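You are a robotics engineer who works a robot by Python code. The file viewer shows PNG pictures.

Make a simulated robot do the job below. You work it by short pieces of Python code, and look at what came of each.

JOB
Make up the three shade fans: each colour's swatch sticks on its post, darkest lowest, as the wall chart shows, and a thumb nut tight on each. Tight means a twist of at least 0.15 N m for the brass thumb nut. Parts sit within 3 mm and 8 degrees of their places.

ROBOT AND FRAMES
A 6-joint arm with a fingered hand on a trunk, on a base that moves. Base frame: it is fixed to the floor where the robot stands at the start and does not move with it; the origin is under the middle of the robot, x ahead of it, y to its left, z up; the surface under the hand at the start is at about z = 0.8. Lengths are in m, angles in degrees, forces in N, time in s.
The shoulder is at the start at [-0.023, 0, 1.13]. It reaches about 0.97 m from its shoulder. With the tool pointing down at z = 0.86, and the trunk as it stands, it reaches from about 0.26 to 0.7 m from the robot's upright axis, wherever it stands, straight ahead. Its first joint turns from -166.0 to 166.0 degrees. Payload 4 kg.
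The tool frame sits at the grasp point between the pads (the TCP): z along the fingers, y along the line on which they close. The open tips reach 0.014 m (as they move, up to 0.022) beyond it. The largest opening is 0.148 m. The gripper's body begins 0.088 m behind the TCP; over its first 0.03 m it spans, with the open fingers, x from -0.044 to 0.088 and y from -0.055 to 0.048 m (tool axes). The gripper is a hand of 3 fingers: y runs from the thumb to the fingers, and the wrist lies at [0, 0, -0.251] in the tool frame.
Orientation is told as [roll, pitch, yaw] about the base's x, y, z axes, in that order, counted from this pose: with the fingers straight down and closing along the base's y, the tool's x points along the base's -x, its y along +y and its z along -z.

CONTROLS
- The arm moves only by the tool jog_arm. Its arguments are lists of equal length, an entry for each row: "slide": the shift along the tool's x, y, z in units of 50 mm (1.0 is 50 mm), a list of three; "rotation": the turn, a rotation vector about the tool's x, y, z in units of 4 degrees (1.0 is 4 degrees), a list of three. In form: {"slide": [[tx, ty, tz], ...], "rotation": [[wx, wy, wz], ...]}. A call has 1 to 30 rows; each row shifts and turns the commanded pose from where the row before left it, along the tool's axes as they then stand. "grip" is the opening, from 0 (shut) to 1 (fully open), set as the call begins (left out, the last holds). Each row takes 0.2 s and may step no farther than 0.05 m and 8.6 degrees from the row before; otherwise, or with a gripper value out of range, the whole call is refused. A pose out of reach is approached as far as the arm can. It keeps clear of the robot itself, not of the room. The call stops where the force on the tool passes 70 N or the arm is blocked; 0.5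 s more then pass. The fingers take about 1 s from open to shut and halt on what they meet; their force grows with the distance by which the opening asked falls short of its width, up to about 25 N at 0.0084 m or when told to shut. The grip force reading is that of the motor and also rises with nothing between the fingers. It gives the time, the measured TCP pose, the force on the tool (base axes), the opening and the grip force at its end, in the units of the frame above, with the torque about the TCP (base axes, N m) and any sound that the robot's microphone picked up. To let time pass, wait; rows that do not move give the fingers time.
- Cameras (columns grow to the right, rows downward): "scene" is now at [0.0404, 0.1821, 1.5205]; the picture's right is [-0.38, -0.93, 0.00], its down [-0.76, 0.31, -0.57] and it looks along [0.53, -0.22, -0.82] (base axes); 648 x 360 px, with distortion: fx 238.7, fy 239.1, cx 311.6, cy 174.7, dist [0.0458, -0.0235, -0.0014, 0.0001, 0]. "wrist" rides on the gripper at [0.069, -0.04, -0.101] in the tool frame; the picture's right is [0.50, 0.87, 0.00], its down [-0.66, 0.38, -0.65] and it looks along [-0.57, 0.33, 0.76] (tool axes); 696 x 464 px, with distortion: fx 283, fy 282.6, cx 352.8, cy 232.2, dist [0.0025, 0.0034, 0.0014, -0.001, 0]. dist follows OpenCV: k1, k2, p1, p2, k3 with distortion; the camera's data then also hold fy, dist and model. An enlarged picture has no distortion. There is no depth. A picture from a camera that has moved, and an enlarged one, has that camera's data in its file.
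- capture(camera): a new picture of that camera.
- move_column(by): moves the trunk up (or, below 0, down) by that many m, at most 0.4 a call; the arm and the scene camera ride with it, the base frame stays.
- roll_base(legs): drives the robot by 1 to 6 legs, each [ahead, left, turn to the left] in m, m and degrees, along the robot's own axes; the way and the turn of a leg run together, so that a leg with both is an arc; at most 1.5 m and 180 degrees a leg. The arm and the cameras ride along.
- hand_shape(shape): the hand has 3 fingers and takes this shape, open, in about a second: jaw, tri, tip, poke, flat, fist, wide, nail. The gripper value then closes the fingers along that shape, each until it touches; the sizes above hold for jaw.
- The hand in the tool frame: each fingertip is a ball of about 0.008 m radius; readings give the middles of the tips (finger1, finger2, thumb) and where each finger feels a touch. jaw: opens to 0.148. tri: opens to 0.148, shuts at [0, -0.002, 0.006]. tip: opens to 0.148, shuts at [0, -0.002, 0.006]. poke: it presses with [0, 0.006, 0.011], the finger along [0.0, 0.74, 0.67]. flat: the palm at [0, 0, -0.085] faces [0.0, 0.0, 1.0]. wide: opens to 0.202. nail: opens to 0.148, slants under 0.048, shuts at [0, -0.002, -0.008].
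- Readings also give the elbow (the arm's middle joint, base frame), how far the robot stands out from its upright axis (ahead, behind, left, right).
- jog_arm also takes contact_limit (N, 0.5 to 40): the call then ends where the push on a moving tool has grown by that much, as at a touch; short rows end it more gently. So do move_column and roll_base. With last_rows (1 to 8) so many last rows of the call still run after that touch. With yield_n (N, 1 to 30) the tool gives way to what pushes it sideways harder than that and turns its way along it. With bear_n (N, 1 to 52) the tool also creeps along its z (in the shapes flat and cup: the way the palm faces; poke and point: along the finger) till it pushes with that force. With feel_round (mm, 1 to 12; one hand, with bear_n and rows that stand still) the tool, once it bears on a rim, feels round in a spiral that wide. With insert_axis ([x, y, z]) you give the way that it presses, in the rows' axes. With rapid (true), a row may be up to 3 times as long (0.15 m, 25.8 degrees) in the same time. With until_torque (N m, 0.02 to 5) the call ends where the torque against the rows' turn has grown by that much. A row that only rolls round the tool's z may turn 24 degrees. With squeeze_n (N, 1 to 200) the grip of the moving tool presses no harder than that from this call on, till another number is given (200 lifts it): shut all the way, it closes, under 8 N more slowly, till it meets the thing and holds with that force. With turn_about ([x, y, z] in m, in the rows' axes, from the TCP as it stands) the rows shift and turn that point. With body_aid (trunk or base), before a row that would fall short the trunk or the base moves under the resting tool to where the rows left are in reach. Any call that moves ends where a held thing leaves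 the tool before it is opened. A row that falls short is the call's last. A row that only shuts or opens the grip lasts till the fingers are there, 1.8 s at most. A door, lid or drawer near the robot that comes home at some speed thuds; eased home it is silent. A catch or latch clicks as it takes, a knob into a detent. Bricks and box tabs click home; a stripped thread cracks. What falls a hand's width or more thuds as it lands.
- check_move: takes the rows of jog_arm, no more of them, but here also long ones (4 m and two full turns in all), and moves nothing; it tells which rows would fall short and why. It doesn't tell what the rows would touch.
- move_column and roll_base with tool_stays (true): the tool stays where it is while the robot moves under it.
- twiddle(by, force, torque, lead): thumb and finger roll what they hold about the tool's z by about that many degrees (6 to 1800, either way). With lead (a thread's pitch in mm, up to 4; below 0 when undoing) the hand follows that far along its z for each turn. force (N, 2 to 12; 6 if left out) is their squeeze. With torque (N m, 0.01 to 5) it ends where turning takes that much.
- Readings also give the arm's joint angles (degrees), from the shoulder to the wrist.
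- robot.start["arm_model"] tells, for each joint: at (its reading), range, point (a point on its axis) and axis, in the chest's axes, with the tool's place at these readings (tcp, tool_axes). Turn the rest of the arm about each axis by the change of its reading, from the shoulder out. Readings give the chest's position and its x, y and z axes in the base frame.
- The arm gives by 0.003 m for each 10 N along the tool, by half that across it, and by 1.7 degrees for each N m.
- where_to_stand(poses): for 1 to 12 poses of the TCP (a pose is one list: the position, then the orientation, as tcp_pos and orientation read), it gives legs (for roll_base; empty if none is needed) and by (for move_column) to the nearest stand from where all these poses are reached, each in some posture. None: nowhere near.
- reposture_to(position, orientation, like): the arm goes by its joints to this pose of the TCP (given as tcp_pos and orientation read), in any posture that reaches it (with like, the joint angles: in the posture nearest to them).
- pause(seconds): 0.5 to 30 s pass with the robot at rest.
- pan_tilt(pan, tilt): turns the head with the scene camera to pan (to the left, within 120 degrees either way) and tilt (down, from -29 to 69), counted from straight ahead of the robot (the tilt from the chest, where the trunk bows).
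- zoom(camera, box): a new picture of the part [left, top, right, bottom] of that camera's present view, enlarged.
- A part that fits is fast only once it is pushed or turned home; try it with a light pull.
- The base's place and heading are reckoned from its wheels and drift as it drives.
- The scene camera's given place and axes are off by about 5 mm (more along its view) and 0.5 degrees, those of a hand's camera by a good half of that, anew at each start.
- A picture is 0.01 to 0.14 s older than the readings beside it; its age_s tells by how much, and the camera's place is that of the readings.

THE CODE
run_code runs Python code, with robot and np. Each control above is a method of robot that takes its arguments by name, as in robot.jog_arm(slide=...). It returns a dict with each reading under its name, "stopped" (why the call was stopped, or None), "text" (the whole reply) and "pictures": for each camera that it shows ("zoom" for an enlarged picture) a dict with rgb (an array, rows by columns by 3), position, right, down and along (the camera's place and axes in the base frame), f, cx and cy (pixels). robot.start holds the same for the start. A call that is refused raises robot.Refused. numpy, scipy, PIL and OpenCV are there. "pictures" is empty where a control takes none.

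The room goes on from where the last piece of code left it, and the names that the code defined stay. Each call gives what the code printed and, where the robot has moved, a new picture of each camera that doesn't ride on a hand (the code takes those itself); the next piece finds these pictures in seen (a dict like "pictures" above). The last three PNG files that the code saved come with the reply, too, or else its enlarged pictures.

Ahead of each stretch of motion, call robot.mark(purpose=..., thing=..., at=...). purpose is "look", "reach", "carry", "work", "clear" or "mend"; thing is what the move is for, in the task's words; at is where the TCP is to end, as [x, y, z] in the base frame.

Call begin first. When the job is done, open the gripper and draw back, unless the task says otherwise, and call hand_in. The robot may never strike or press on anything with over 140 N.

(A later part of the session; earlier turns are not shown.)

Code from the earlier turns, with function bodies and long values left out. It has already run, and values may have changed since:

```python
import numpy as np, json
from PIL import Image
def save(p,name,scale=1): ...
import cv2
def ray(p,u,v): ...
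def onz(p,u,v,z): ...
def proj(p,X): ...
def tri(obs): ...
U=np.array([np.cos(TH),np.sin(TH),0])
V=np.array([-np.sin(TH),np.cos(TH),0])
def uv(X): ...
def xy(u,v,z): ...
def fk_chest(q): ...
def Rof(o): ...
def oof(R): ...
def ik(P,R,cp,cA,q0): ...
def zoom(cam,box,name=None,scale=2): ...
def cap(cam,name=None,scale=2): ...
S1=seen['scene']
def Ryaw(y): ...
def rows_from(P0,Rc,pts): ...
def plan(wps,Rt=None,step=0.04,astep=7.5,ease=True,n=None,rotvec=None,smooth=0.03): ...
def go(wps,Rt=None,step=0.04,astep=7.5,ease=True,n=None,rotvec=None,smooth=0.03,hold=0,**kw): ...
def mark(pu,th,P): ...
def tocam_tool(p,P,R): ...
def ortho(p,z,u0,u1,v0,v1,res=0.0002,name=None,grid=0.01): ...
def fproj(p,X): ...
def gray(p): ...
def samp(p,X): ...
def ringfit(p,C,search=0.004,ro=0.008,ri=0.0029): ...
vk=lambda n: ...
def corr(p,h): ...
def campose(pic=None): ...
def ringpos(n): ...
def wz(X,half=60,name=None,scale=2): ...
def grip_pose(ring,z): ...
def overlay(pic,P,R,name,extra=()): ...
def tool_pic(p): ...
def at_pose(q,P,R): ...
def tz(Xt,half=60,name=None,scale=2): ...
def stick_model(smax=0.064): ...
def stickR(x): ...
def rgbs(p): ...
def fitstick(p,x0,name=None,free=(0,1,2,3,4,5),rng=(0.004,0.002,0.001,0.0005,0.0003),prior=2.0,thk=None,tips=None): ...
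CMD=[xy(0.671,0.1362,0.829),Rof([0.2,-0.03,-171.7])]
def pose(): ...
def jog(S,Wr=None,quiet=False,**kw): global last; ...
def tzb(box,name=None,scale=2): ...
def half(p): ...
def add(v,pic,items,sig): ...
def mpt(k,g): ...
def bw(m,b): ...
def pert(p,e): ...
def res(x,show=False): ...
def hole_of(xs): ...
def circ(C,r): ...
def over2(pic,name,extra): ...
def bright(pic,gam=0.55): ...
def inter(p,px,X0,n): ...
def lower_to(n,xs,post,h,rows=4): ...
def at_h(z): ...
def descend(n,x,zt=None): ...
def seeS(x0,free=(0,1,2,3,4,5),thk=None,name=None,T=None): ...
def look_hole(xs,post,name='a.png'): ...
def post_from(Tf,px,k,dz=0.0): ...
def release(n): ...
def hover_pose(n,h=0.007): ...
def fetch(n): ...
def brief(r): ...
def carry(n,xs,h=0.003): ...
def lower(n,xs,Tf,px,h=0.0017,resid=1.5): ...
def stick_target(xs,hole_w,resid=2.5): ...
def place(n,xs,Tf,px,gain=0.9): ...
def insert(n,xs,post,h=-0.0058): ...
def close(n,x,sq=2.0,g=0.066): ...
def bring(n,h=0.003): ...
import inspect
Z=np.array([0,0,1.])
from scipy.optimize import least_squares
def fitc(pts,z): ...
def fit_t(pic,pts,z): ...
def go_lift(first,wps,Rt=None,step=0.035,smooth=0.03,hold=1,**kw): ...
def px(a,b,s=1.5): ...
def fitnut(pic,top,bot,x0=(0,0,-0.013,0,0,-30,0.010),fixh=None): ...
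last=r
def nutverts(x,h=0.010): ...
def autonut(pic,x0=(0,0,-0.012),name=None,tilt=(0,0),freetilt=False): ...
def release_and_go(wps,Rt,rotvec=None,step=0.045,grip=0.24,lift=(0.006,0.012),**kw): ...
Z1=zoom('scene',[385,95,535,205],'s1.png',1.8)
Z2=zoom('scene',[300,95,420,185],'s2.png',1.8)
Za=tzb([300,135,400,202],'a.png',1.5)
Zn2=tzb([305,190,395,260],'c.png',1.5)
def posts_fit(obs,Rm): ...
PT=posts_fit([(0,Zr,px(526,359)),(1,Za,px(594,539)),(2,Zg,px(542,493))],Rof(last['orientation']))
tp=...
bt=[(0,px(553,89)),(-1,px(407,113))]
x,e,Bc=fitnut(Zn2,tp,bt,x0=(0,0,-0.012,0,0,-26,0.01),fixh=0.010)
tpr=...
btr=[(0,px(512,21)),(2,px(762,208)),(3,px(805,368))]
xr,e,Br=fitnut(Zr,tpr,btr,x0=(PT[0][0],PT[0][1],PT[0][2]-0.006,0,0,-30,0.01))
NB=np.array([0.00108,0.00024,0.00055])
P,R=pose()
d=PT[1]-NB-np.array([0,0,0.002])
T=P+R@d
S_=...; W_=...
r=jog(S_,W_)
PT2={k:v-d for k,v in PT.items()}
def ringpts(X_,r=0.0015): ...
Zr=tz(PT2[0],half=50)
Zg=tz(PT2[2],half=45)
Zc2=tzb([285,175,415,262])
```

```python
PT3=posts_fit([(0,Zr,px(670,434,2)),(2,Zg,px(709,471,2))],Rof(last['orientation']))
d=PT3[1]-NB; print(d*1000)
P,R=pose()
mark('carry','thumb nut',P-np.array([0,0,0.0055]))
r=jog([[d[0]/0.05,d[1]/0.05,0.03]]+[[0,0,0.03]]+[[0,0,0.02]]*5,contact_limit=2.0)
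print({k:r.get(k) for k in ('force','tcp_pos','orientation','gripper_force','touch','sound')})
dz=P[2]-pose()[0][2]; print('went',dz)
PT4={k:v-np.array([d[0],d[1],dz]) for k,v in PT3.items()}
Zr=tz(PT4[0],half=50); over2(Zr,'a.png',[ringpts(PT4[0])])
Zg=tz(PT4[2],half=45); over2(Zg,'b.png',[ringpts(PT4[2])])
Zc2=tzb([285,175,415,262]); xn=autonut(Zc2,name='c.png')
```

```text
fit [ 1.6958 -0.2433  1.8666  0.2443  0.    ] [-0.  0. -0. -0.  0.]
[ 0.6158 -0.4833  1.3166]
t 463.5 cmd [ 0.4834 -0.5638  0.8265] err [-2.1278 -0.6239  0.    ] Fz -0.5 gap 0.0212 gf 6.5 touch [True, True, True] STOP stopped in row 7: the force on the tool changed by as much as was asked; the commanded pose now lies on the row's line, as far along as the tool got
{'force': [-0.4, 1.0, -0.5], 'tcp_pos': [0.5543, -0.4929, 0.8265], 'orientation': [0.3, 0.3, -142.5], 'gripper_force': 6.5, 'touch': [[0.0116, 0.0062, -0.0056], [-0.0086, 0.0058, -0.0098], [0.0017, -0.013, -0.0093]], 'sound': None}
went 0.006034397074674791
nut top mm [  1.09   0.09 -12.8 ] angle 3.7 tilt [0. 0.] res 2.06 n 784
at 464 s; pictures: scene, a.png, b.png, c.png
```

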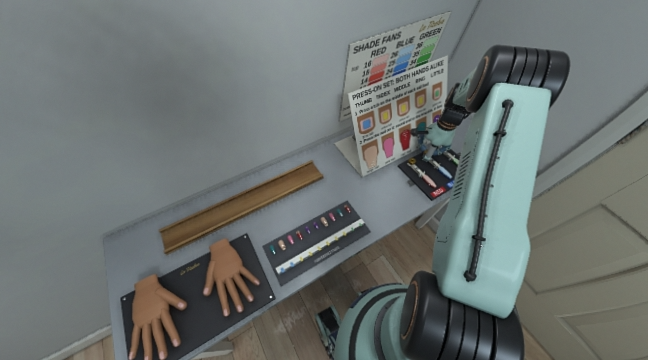

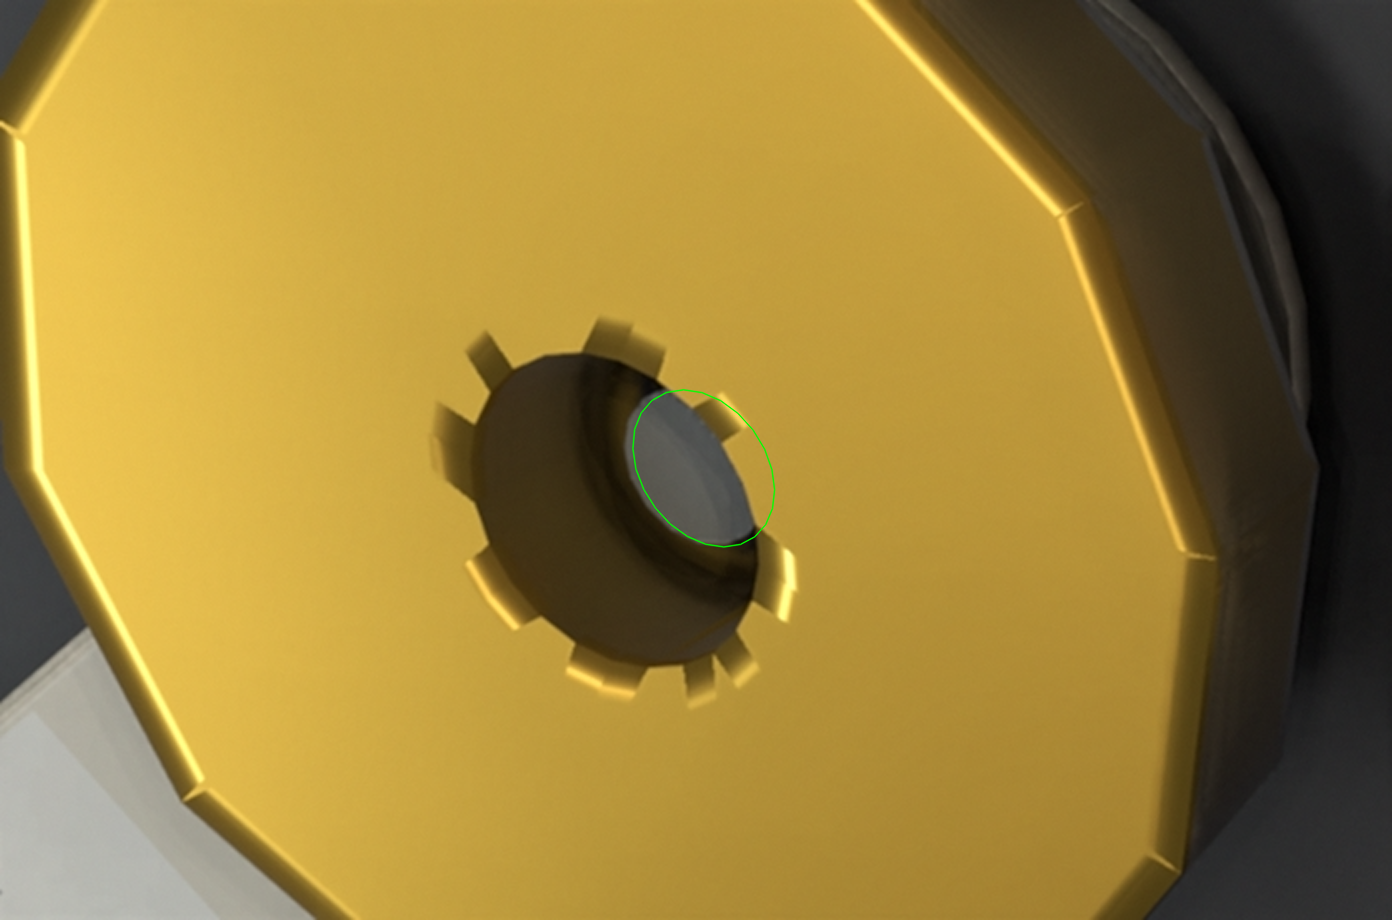

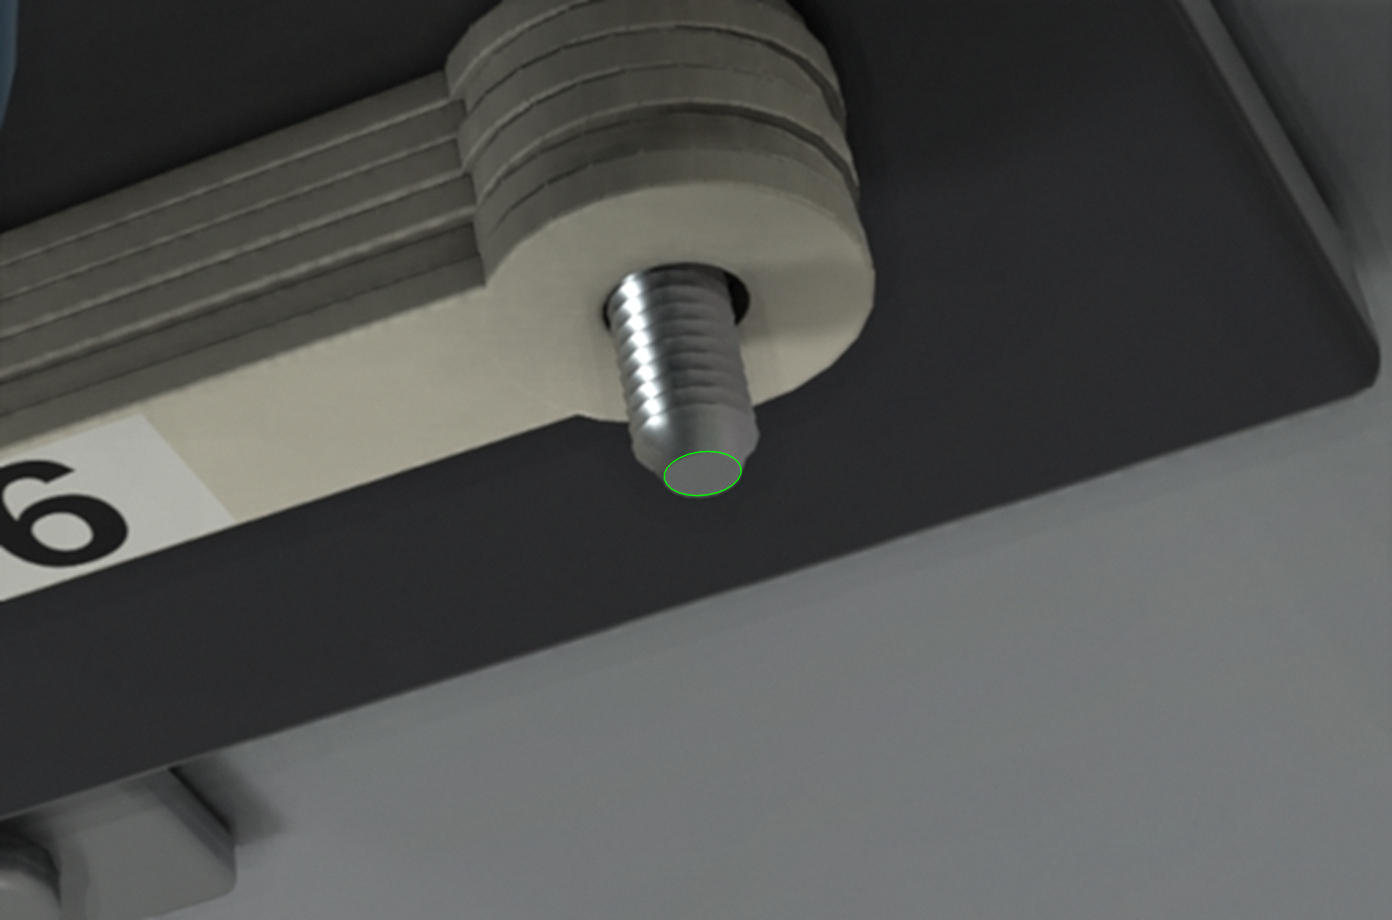

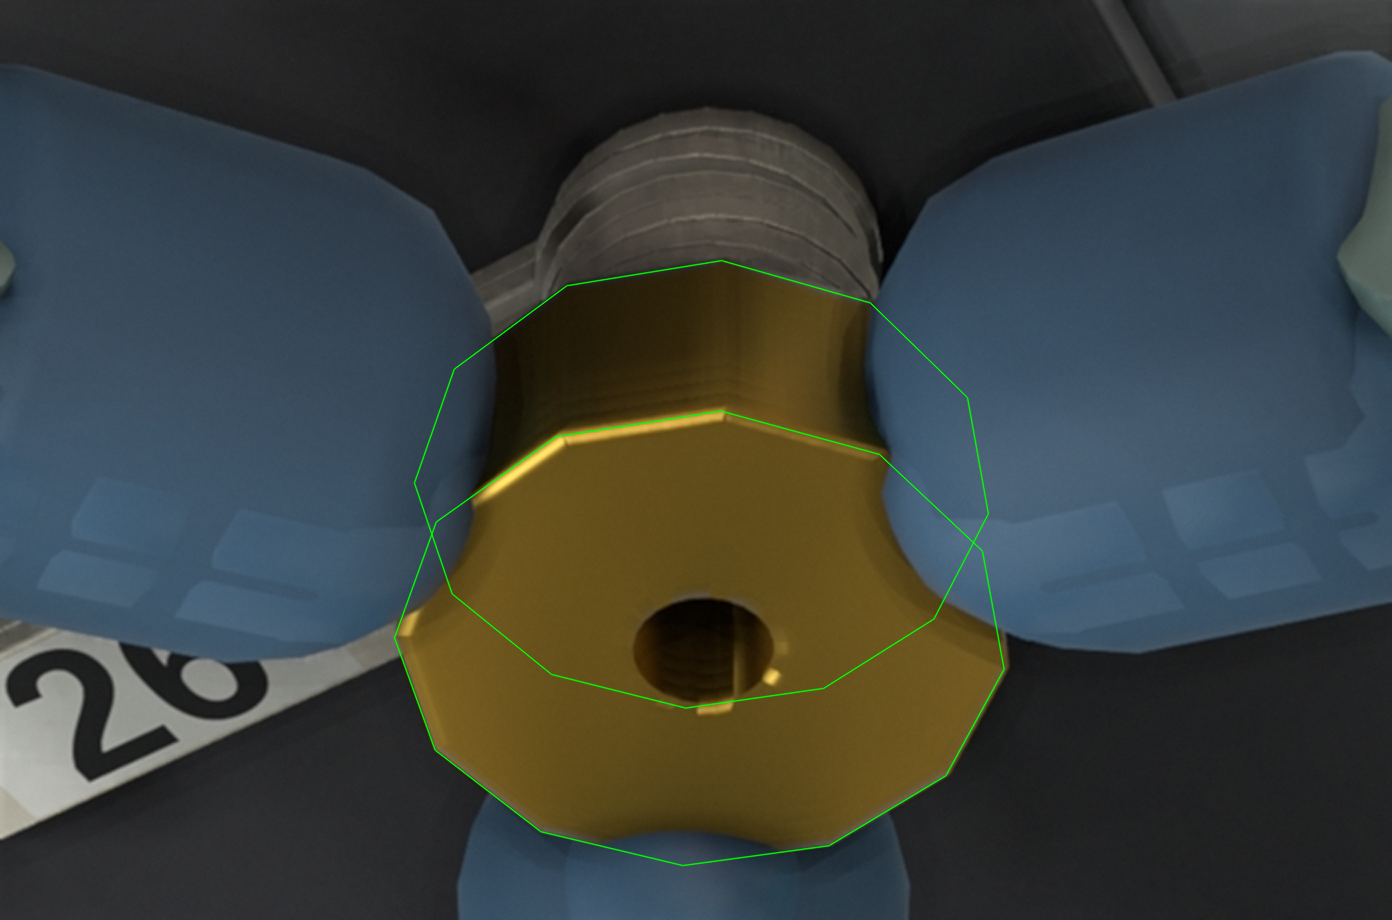

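```python
def roll_rows(deg,dz=0.0,shift=(0,0),vmax=22.0):
    n=int(np.ceil(abs(deg)/vmax))+2
    w=np.ones(n); w[0]=w[-1]=0.3; w[1]=w[-2]=0.72
    w=w/w.sum()
    while (abs(deg)*w).max()>23.5:
        n+=1; w=np.ones(n); w[0]=w[-1]=0.3; w[1]=w[-2]=0.72; w/=w.sum()
    return [[0,0,float(dz*a/0.05)] for a in w],[[0,0,float(deg*a/4)] for a in w]
def j7(): return last['joint angles'][6]
P,R=pose()
mark('work','thumb nut',P)
S_,W_=roll_rows(152,0.0003,vmax=14)
r=jog(S_,W_,until_torque=0.12,turn_about=[0.0011,0.0001,0])
print({k:r.get(k) for k in ('force','ft_torque','tcp_pos','orientation','gripper_force','joint angles',"joints allow a turn about the tool's z of",'sound')})
Zc2=tzb([285,175,415,262]); xn=autonut(Zc2,name='c.png')
```

```text
t 466.5 cmd [ 0.4834 -0.5638  0.8262] err [-0.7771  1.1069 -0.4   ] Fz -3.4 gap 0.0208 gf 8.6 touch [True, True, True] 
{'force': [-1.6, 0.9, -3.4], 'ft_torque': [0.03, -0.03, 0.05], 'tcp_pos': [0.5554, -0.491, 0.8258], 'orientation': [-0.4, -0.4, 65.6], 'gripper_force': 8.6, 'joint angles': [45.0, 53.0, 0.0, 76.9, 7.9, 44.9, 154.2], "joints allow a turn about the tool's z of": [10.0, -320.0], 'sound': None}
nut top mm [  0.87   0.81 -12.45] angle 2.9 tilt [0. 0.] res 1.72 n 776
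at 466 s; pictures: scene, c.png
```

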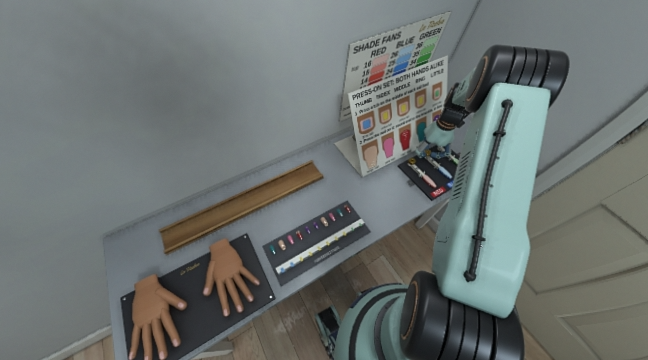

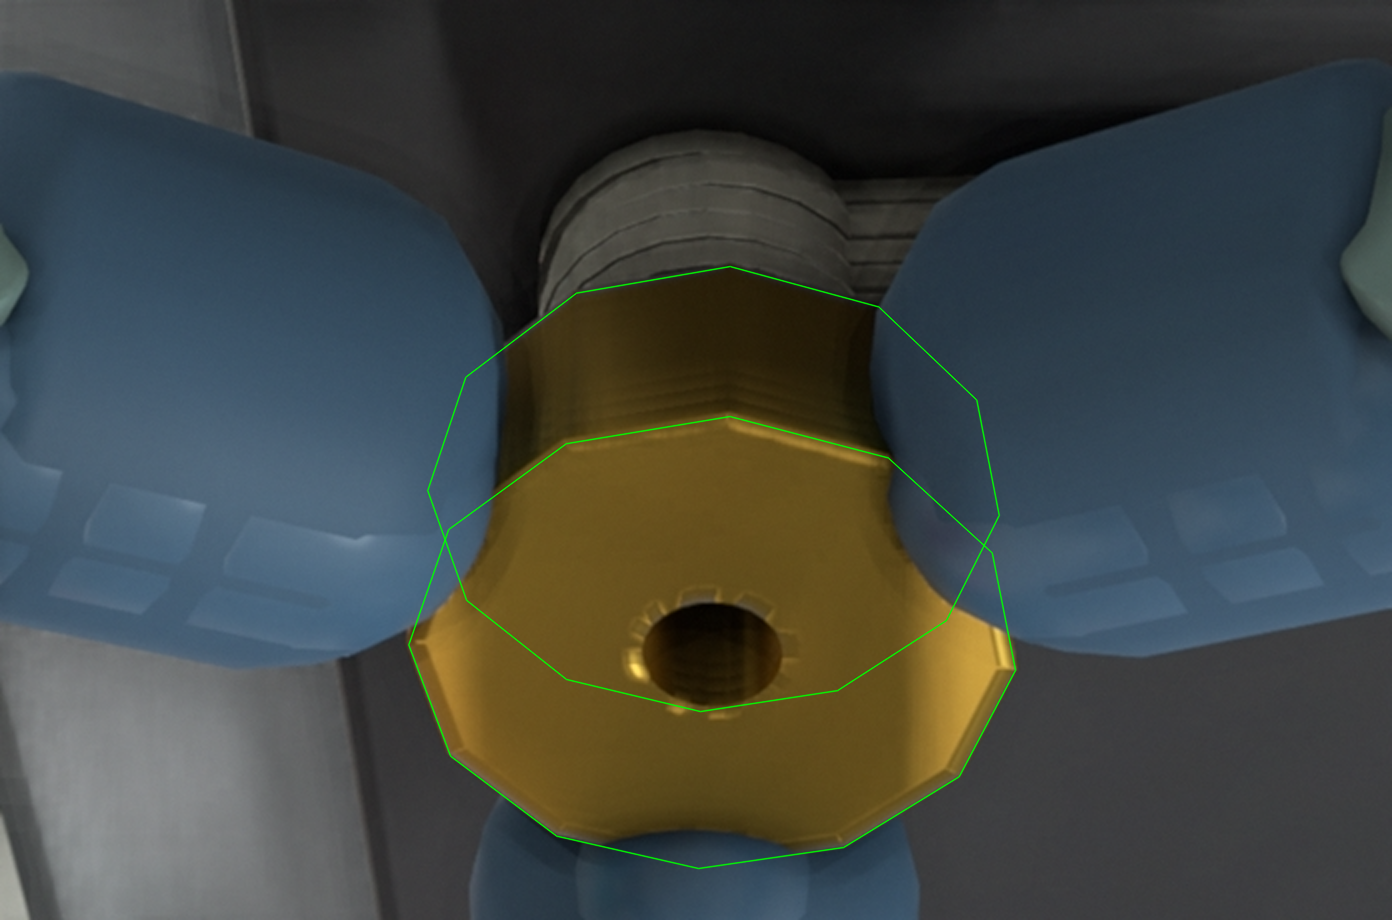

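```python
t_=np.array([0.0011,0.0001,0]); CMD[0]=CMD[0]+R@t_-CMD[1]@t_
def back(deg,shift=(0,0,0),grip=0.215):
    S_,W_=roll_rows(-deg)
    S_[0]=[float(a/0.05) for a in shift]
    return jog([[0,0,0]]+S_,[[0,0,0]]+W_,grip=grip)
mark('work','thumb nut',pose()[0])
r=back(j7()+155,(xn[0],xn[1],0))
print({k:r.get(k) for k in ('force','ft_torque','tcp_pos','orientation','joint angles','sound')})
Zc2=tzb([285,175,415,262]); xn=autonut(Zc2,name='c.png')
W=cap('wrist','w.png',1.3)
```

```text
t 471.1 cmd [ 0.4839 -0.5628  0.8262] err [-2.4013  0.1291  0.1   ] Fz 0.1 gap 0.0306 gf 0.1 touch [] 
{'force': [-0.7, 0.7, 0.1], 'ft_torque': [-0.04, 0.02, 0.0], 'tcp_pos': [0.5543, -0.4911, 0.8263], 'orientation': [-0.3, 0.0, 15.1], 'joint angles': [44.9, 52.9, 0.0, 76.9, 7.1, 44.9, -154.8], 'sound': None}
nut top mm [ -0.69   0.84 -12.06] angle 12.0 tilt [0. 0.] res 1.06 n 870
at 471 s; pictures: scene, c.png, w.png
```

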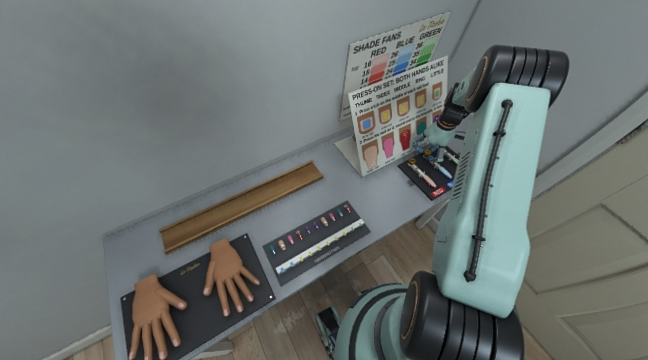

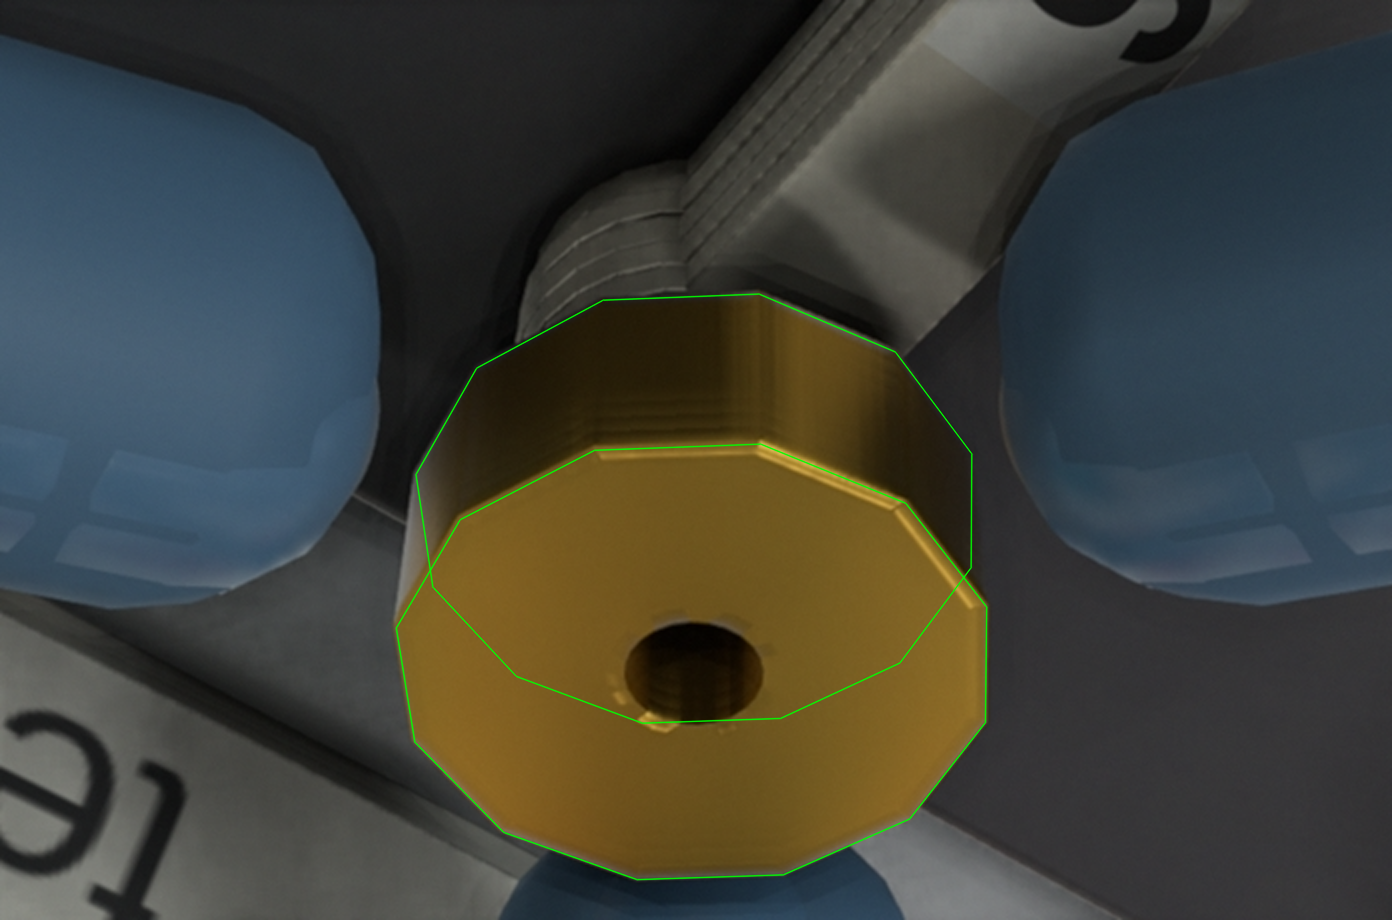

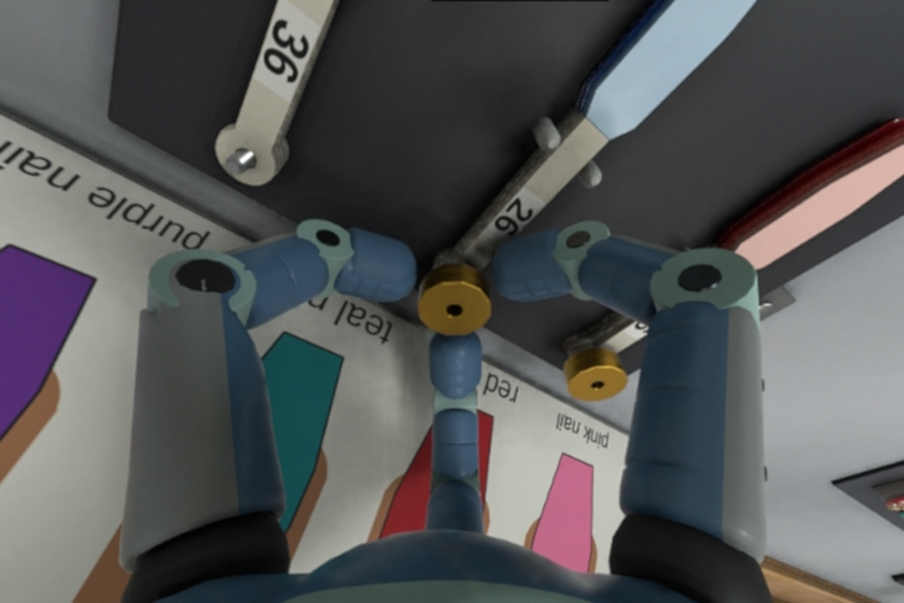

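```python
def stroke(xn,deg=310,top=-0.0119):
    sh=np.clip([xn[0],xn[1],xn[2]-top],-0.0015,0.0015)*np.array([0.8,0.8,0.7])
    S_,W_=roll_rows(deg,0.0008*deg/360*0.8)
    return jog([[float(a/0.05) for a in sh],[0,0,0],[0,0,0]]+S_,[[0,0,0]]*3+W_,grip=0.0,squeeze_n=8,until_torque=0.13)
def run_down(nmax):
    global xn,Zc2
    for i in range(nmax):
        a0=xn[3]; j0=j7()
        mark('work','thumb nut',pose()[0])
        r=stroke(xn,155-j7())
        Zc2=tzb([285,175,415,262]); xe=autonut(Zc2)
        slip=(xe[3]-a0+15)%30-15
        print(' stroke',round(j7()-j0),'slip',round(slip,1),r['force'],r['ft_torque'],r['tcp_pos'],r.get('sound'))
        if r['stopped'] or abs(slip)>5 or r['ft_torque'][2]>0.11: return xe
        r=back(j7()+155)
        Zc2=tzb([285,175,415,262]); xn=autonut(Zc2)
    return None
xe=run_down(2)
save(Zc2,'c.png',1.5)
```

```text
t 476.1 cmd [ 0.4844 -0.562   0.8258] err [-2.6121 -0.2375  0.0385] Fz 0.1 gap 0.0207 gf 7.8 touch [True, True, True] 
nut top mm [ -0.22   0.25 -12.02] angle 7.7 tilt [0. 0.] res 2.04 n 762
 stroke 310 slip -4.3 [-1.5, -3.3, 0.1] [0.02, -0.02, 0.03] [0.5545, -0.4907, 0.8258] None
t 480.8 cmd [ 0.4844 -0.562   0.8258] err [-2.0894 -0.1081  0.7385] Fz -0.2 gap 0.031 gf 0.1 touch [] 
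nut top mm [  0.1    0.03 -11.18] angle 18.4 tilt [0. 0.] res 1.06 n 876
t 485.5 cmd [ 0.4843 -0.562   0.8247] err [-2.8841  0.1048  1.5947] Fz 0.1 gap 0.0198 gf 7.6 touch [True, True, True] 
nut top mm [ -0.05  -0.26 -11.57] angle 15.8 tilt [0. 0.] res 1.57 n 740
 stroke 311 slip -2.6 [-2.0, 0.1, 0.1] [-0.04, -0.01, 0.05] [0.5541, -0.4904, 0.8263] None
t 490.4 cmd [ 0.4843 -0.562   0.8247] err [-0.6196 -0.3104  1.6947] Fz 0.0 gap 0.0303 gf 0.2 touch [] 
nut top mm [  0.64   0.03 -11.12] angle 27.4 tilt [0. 0.] res 0.88 n 875
at 490 s; pictures: scene, c.png
```

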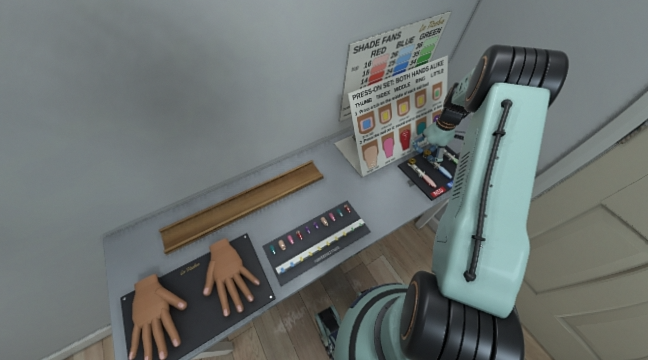

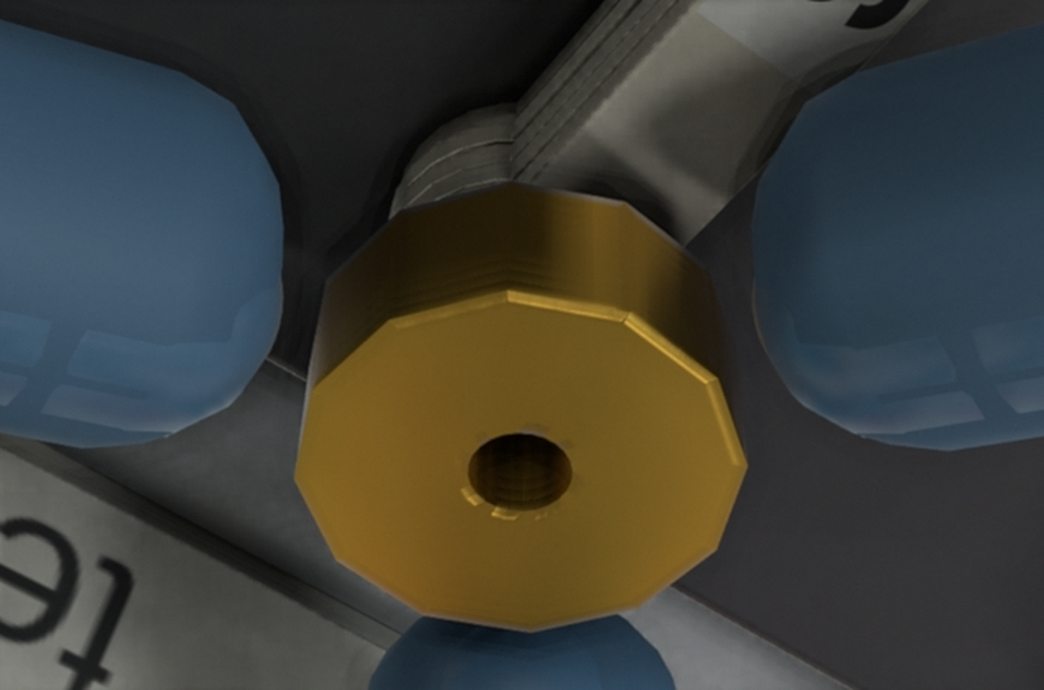

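```python
exec(inspect.getsource(run_down).replace('abs(slip)>5','abs(slip)>7'))
xe=run_down(3)
save(Zc2,'c.png',1.5)
print(last['text'])
```

```text
t 495.6 cmd [ 0.4838 -0.5621  0.8236] err [-2.6519 -0.4179  1.7889] Fz -0.6 gap 0.0207 gf 8.0 touch [True, True, True] 
nut top mm [ -0.25  -0.57 -11.64] angle 25.7 tilt [0. 0.] res 1.76 n 757
 stroke 310 slip -1.7 [-2.3, 1.3, -0.6] [0.0, -0.03, 0.0] [0.5539, -0.491, 0.8254] None
t 500.9 cmd [ 0.4838 -0.5621  0.8236] err [-1.3476 -1.2046  1.4889] Fz -0.2 gap 0.0313 gf 0.0 touch [] 
nut top mm [ -0.25   0.23 -10.78] angle 5.0 tilt [0. 0.] res 0.98 n 871
t 506.0 cmd [ 0.484  -0.5618  0.8223] err [-2.4206 -0.5805  2.1204] Fz -0.5 gap 0.0207 gf 7.5 touch [True, True, True] 
nut top mm [ -0.12  -0.15 -11.68] angle 4.8 tilt [0. 0.] res 1.57 n 750
 stroke 310 slip -0.2 [-2.2, 1.0, -0.5] [-0.02, -0.04, -0.02] [0.5543, -0.4909, 0.8244] None
t 510.7 cmd [ 0.484  -0.5618  0.8223] err [-0.5581  0.4735  2.2204] Fz 0.4 gap 0.0312 gf 0.0 touch [] 
nut top mm [  0.39  -0.21 -10.95] angle 14.6 tilt [0. 0.] res 0.97 n 876
t 516.0 cmd [ 0.4837 -0.5621  0.8211] err [-0.4361 -0.5094  4.1395] Fz 0.4 gap 0.0207 gf 8.4 touch [True, True, True] 
nut top mm [ -0.7    0.18 -11.37] angle 28.1 tilt [0. 0.] res 2.49 n 763
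 stroke 310 slip 13.4 [-0.2, 0.0, 0.4] [0.03, 0.03, 0.11] [0.556, -0.4908, 0.8252] None
time: 516.0
tcp_pos: [0.556, -0.4908, 0.8252]
orientation: [-0.3, -0.2, 65.0]
force: [-0.2, 0.0, 0.4]
ft_torque: [0.03, 0.03, 0.11]
finger_gap: 0.0207
gripper_force: 8.4
shape: nail
fingertips: [[0.0164, 0.0049, -0.0093], [-0.0143, 0.0102, -0.0095], [-0.0009, -0.0183, -0.0092]]
touch: [[0.0108, 0.0053, -0.0049], [-0.0102, 0.0074, -0.0057], [-0.0008, -0.0116, -0.009]]
joint angles: [45.1, 53.2, 0.0, 76.7, 7.7, 44.9, 154.8]
elbow: [0.3766, -0.2862, 1.2943]
joints allow a turn about the tool's z of: [10.0, -320.0]
trunk travel left (down, up): [-0.279, 0.038]
robot x, y, heading: [0.1498, -0.0571, 0.1]
stands out: [0.475, 0.275, 0.353, 0.541]
chest position: [0.0943, -0.0599, 1.133]
chest axes: [[0.9918, 0.0017, -0.128], [-0.0017, 1.0, 0.0001], [0.128, 0.0001, 0.9918]]
head pan, tilt: [-22.2, 55.3]
at 516 s; pictures: scene, c.png
```

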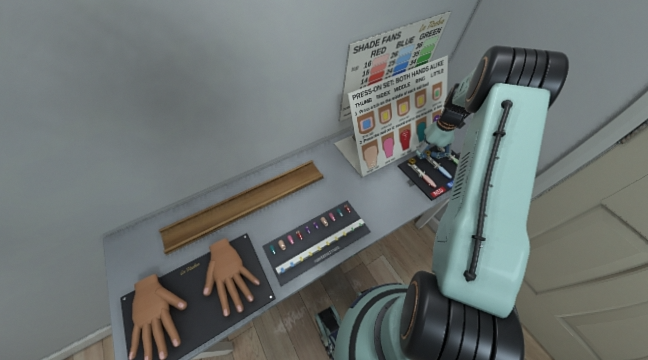

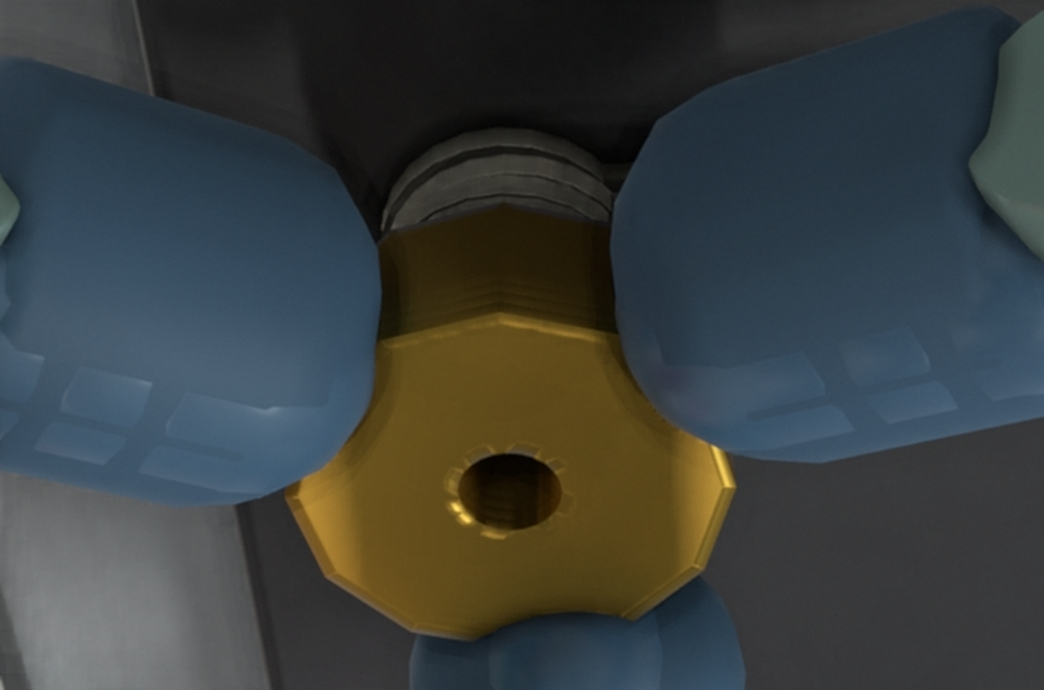

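```python
def tighten(xn,top=-0.0116):
    sh=np.clip([xn[0],xn[1],xn[2]-top],-0.0015,0.0015)*np.array([0.8,0.8,0.7])
    r=jog([[float(a/0.05) for a in sh]]+[[0,0,0]]*3,grip=0.0,squeeze_n=20)
    t0=r['ft_torque'][2]; j0=j7()
    n=int(min(30,(160-j7())/2))
    r=jog([[0,0,0]]*n,[[0,0,0.5]]*n,until_torque=0.25)
    Zq=tzb([285,175,415,262],'c.png',1.5); xe=autonut(Zq)
    print('turned',j7()-j0,'nut in hand',xn[3],'->',xe[3],'torque',t0,r['ft_torque'],r['force'],r['gripper_force'],r.get('touch'),r.get('sound'))
    return xe
mark('work','thumb nut',last['tcp_pos'])
r=back(60)
Zc2=tzb([285,175,415,262]); xn=autonut(Zc2)
xe=tighten(xn)
```

```text
t 518.2 cmd [ 0.4837 -0.5621  0.8211] err [-1.809  -0.2179  3.0395] Fz -0.2 gap 0.0316 gf 0.0 touch [] 
nut top mm [  0.27   0.54 -11.67] angle 26.6 tilt [0. 0.] res 0.7 n 879
t 519.9 cmd [ 0.4834 -0.5624  0.8211] err [-0.8882 -0.3194  4.2898] Fz 0.13 gap 0.0203 gf 13.8 touch [True, True, True] 
t 525.2 cmd [ 0.4834 -0.5624  0.8211] err [-1.3475 -2.1738  3.2898] Fz -0.5 gap 0.0191 gf 19.9 touch [True, True, True] STOP stopped in row 17: the torque grew by the amount asked; the commanded pose is now the measured one
nut top mm [ -0.78   0.01 -11.99] angle 21.5 tilt [0. 0.] res 1.65 n 732
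turned 28.799999999999997 nut in hand 26.596105858094973 -> 21.500814884930318 torque -0.01 [0.0, 0.01, 0.22] [0.4, -0.4, -0.5] 19.9 [[0.0089, 0.0073, -0.0042], [-0.0112, 0.0057, -0.006], [-0.0019, -0.0131, -0.0046]] None
at 525 s; pictures: scene, c.png
```

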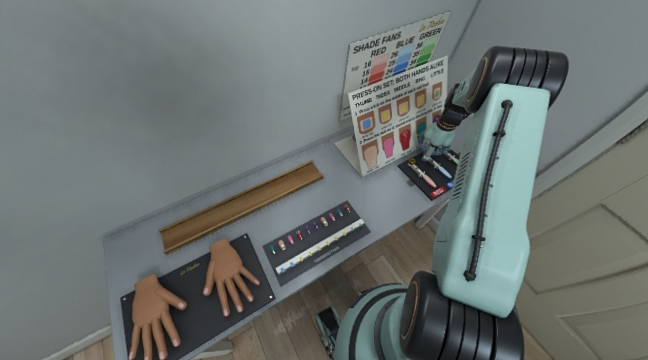

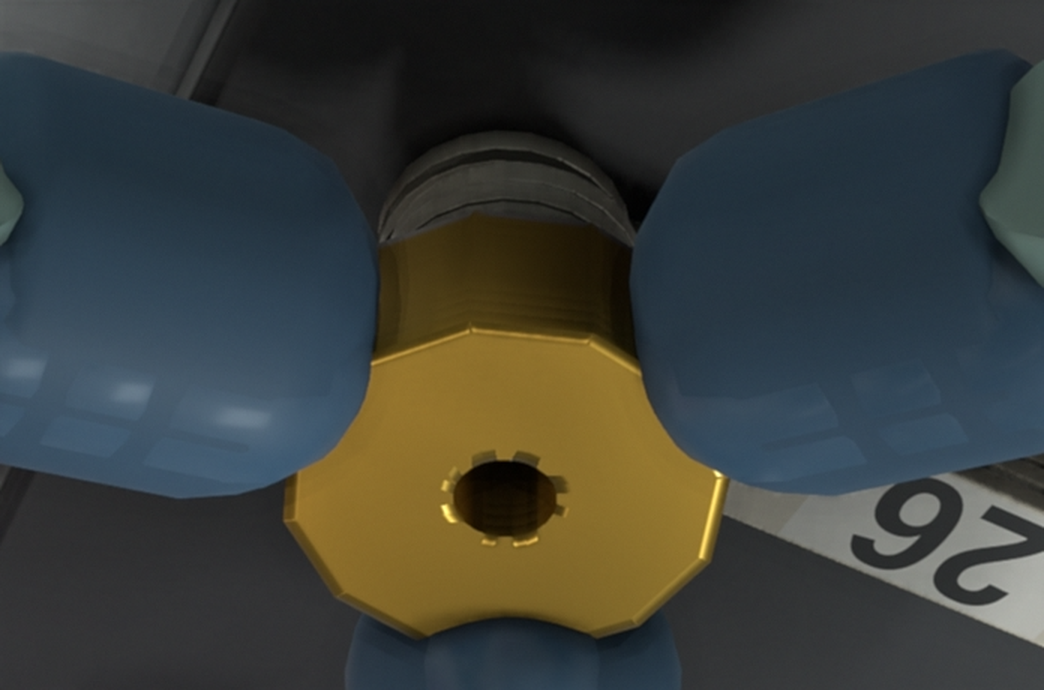

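```python
a=ortho(half(Z1),0.802,0.28,0.80,-0.96,-0.25,res=0.0008,name=None)
b=ortho(half(Z2),0.802,0.28,0.80,-0.96,-0.25,res=0.0008,name=None)
c=np.where(a.sum(2,keepdims=True)>0,a,b).copy()
for u in np.arange(0.3,0.8,0.1):
    yy=int((0.80-u)/0.0008); cv2.line(c,(0,yy),(c.shape[1],yy),(255,255,0),1); cv2.putText(c,'%.1f'%u,(2,yy-3),0,0.5,(255,255,0),1)
for v in np.arange(-0.9,-0.25,0.1):
    xx=int((-0.25-v)/0.0008); cv2.line(c,(xx,0),(xx,c.shape[0]),(255,255,0),1); cv2.putText(c,'%.1f'%v,(xx+2,14),0,0.5,(255,255,0),1)
Image.fromarray(c).save('map.png')
save(S1,'s1.png',2)
p0=robot.start['pictures']['scene']; save(p0,'s0.png',2)
```

```text
at 525 s; pictures: map.png, s1.png, s0.png
```

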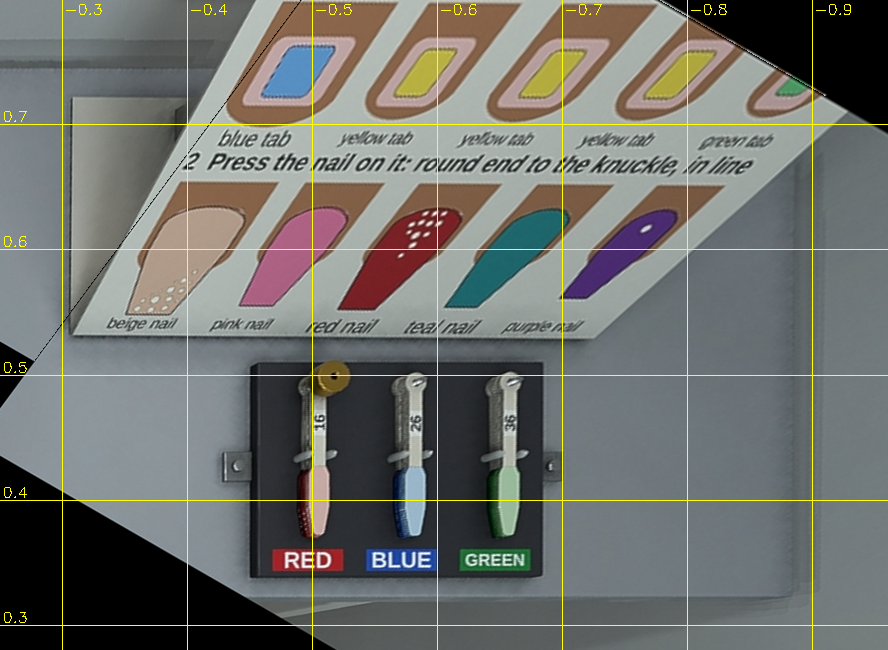

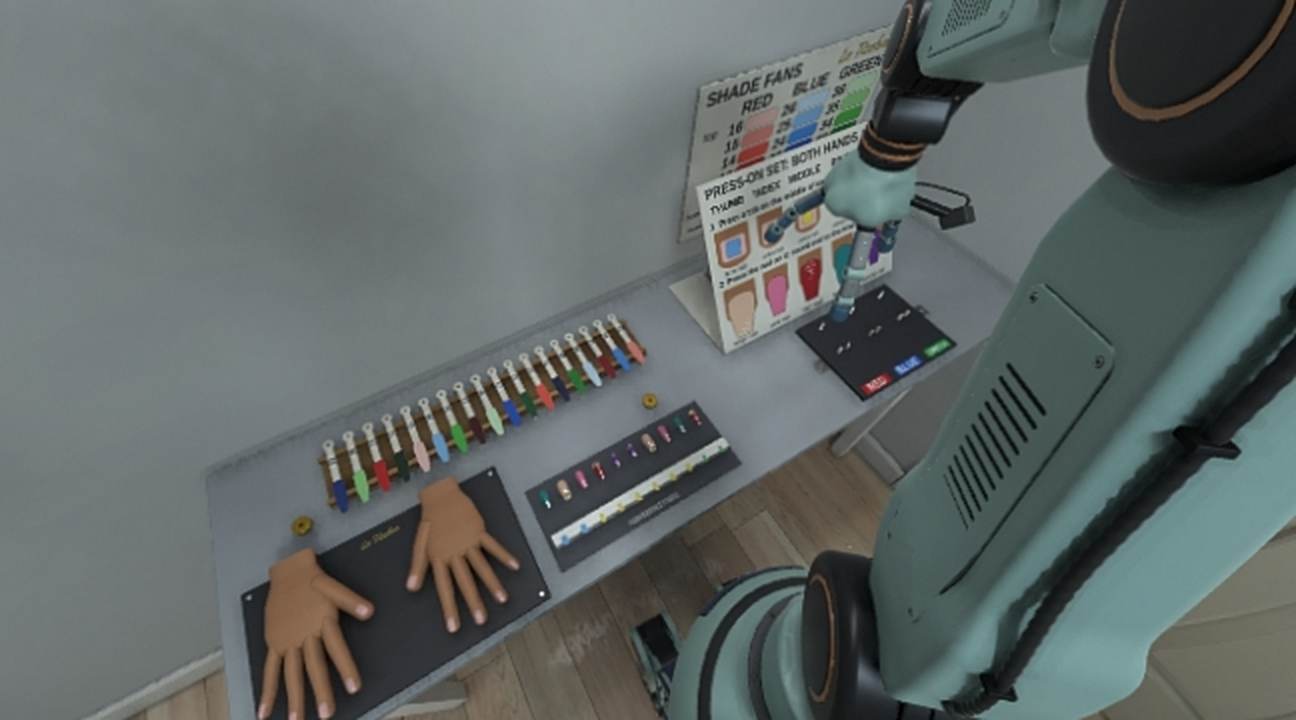

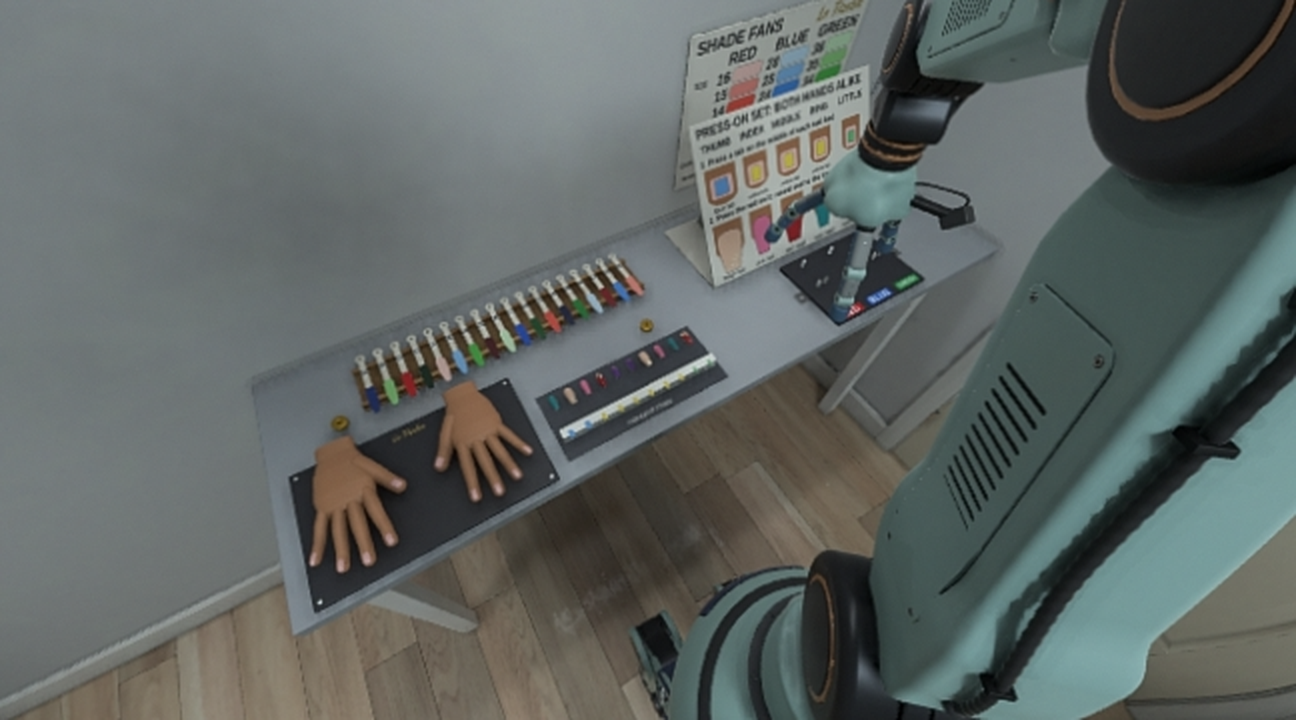

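```python
for nm,p_,pts in (('S0',p0,[(823,413),(832,408),(884,448),(800,368),(470,630)]),('S1',S1,[(836,457),(848,452),(893,486),(858,458)])):
    print(nm,[np.round(uv(onz(p_,a/2,b/2,0.0))[:2],3).tolist() for a,b in pts])
Sx=cap('scene','s.png',2)
print(robot.where_to_stand(poses=[list(xy(0.70,-0.83,0.805))+[0,0,-22],list(xy(0.483,-0.639,0.825))+[0,0,-142]])['text'])
```

```text
S0 [[0.388, -0.826], [0.387, -0.867], [0.19, -0.909], [0.571, -0.885], [0.382, 0.474]]
S1 [[0.384, -0.826], [0.377, -0.873], [0.223, -0.912], [0.346, -0.886]]
legs: [[0.15, -0.45, 0.0]]
by: -0.1
at 525 s; pictures: scene, s.png
```

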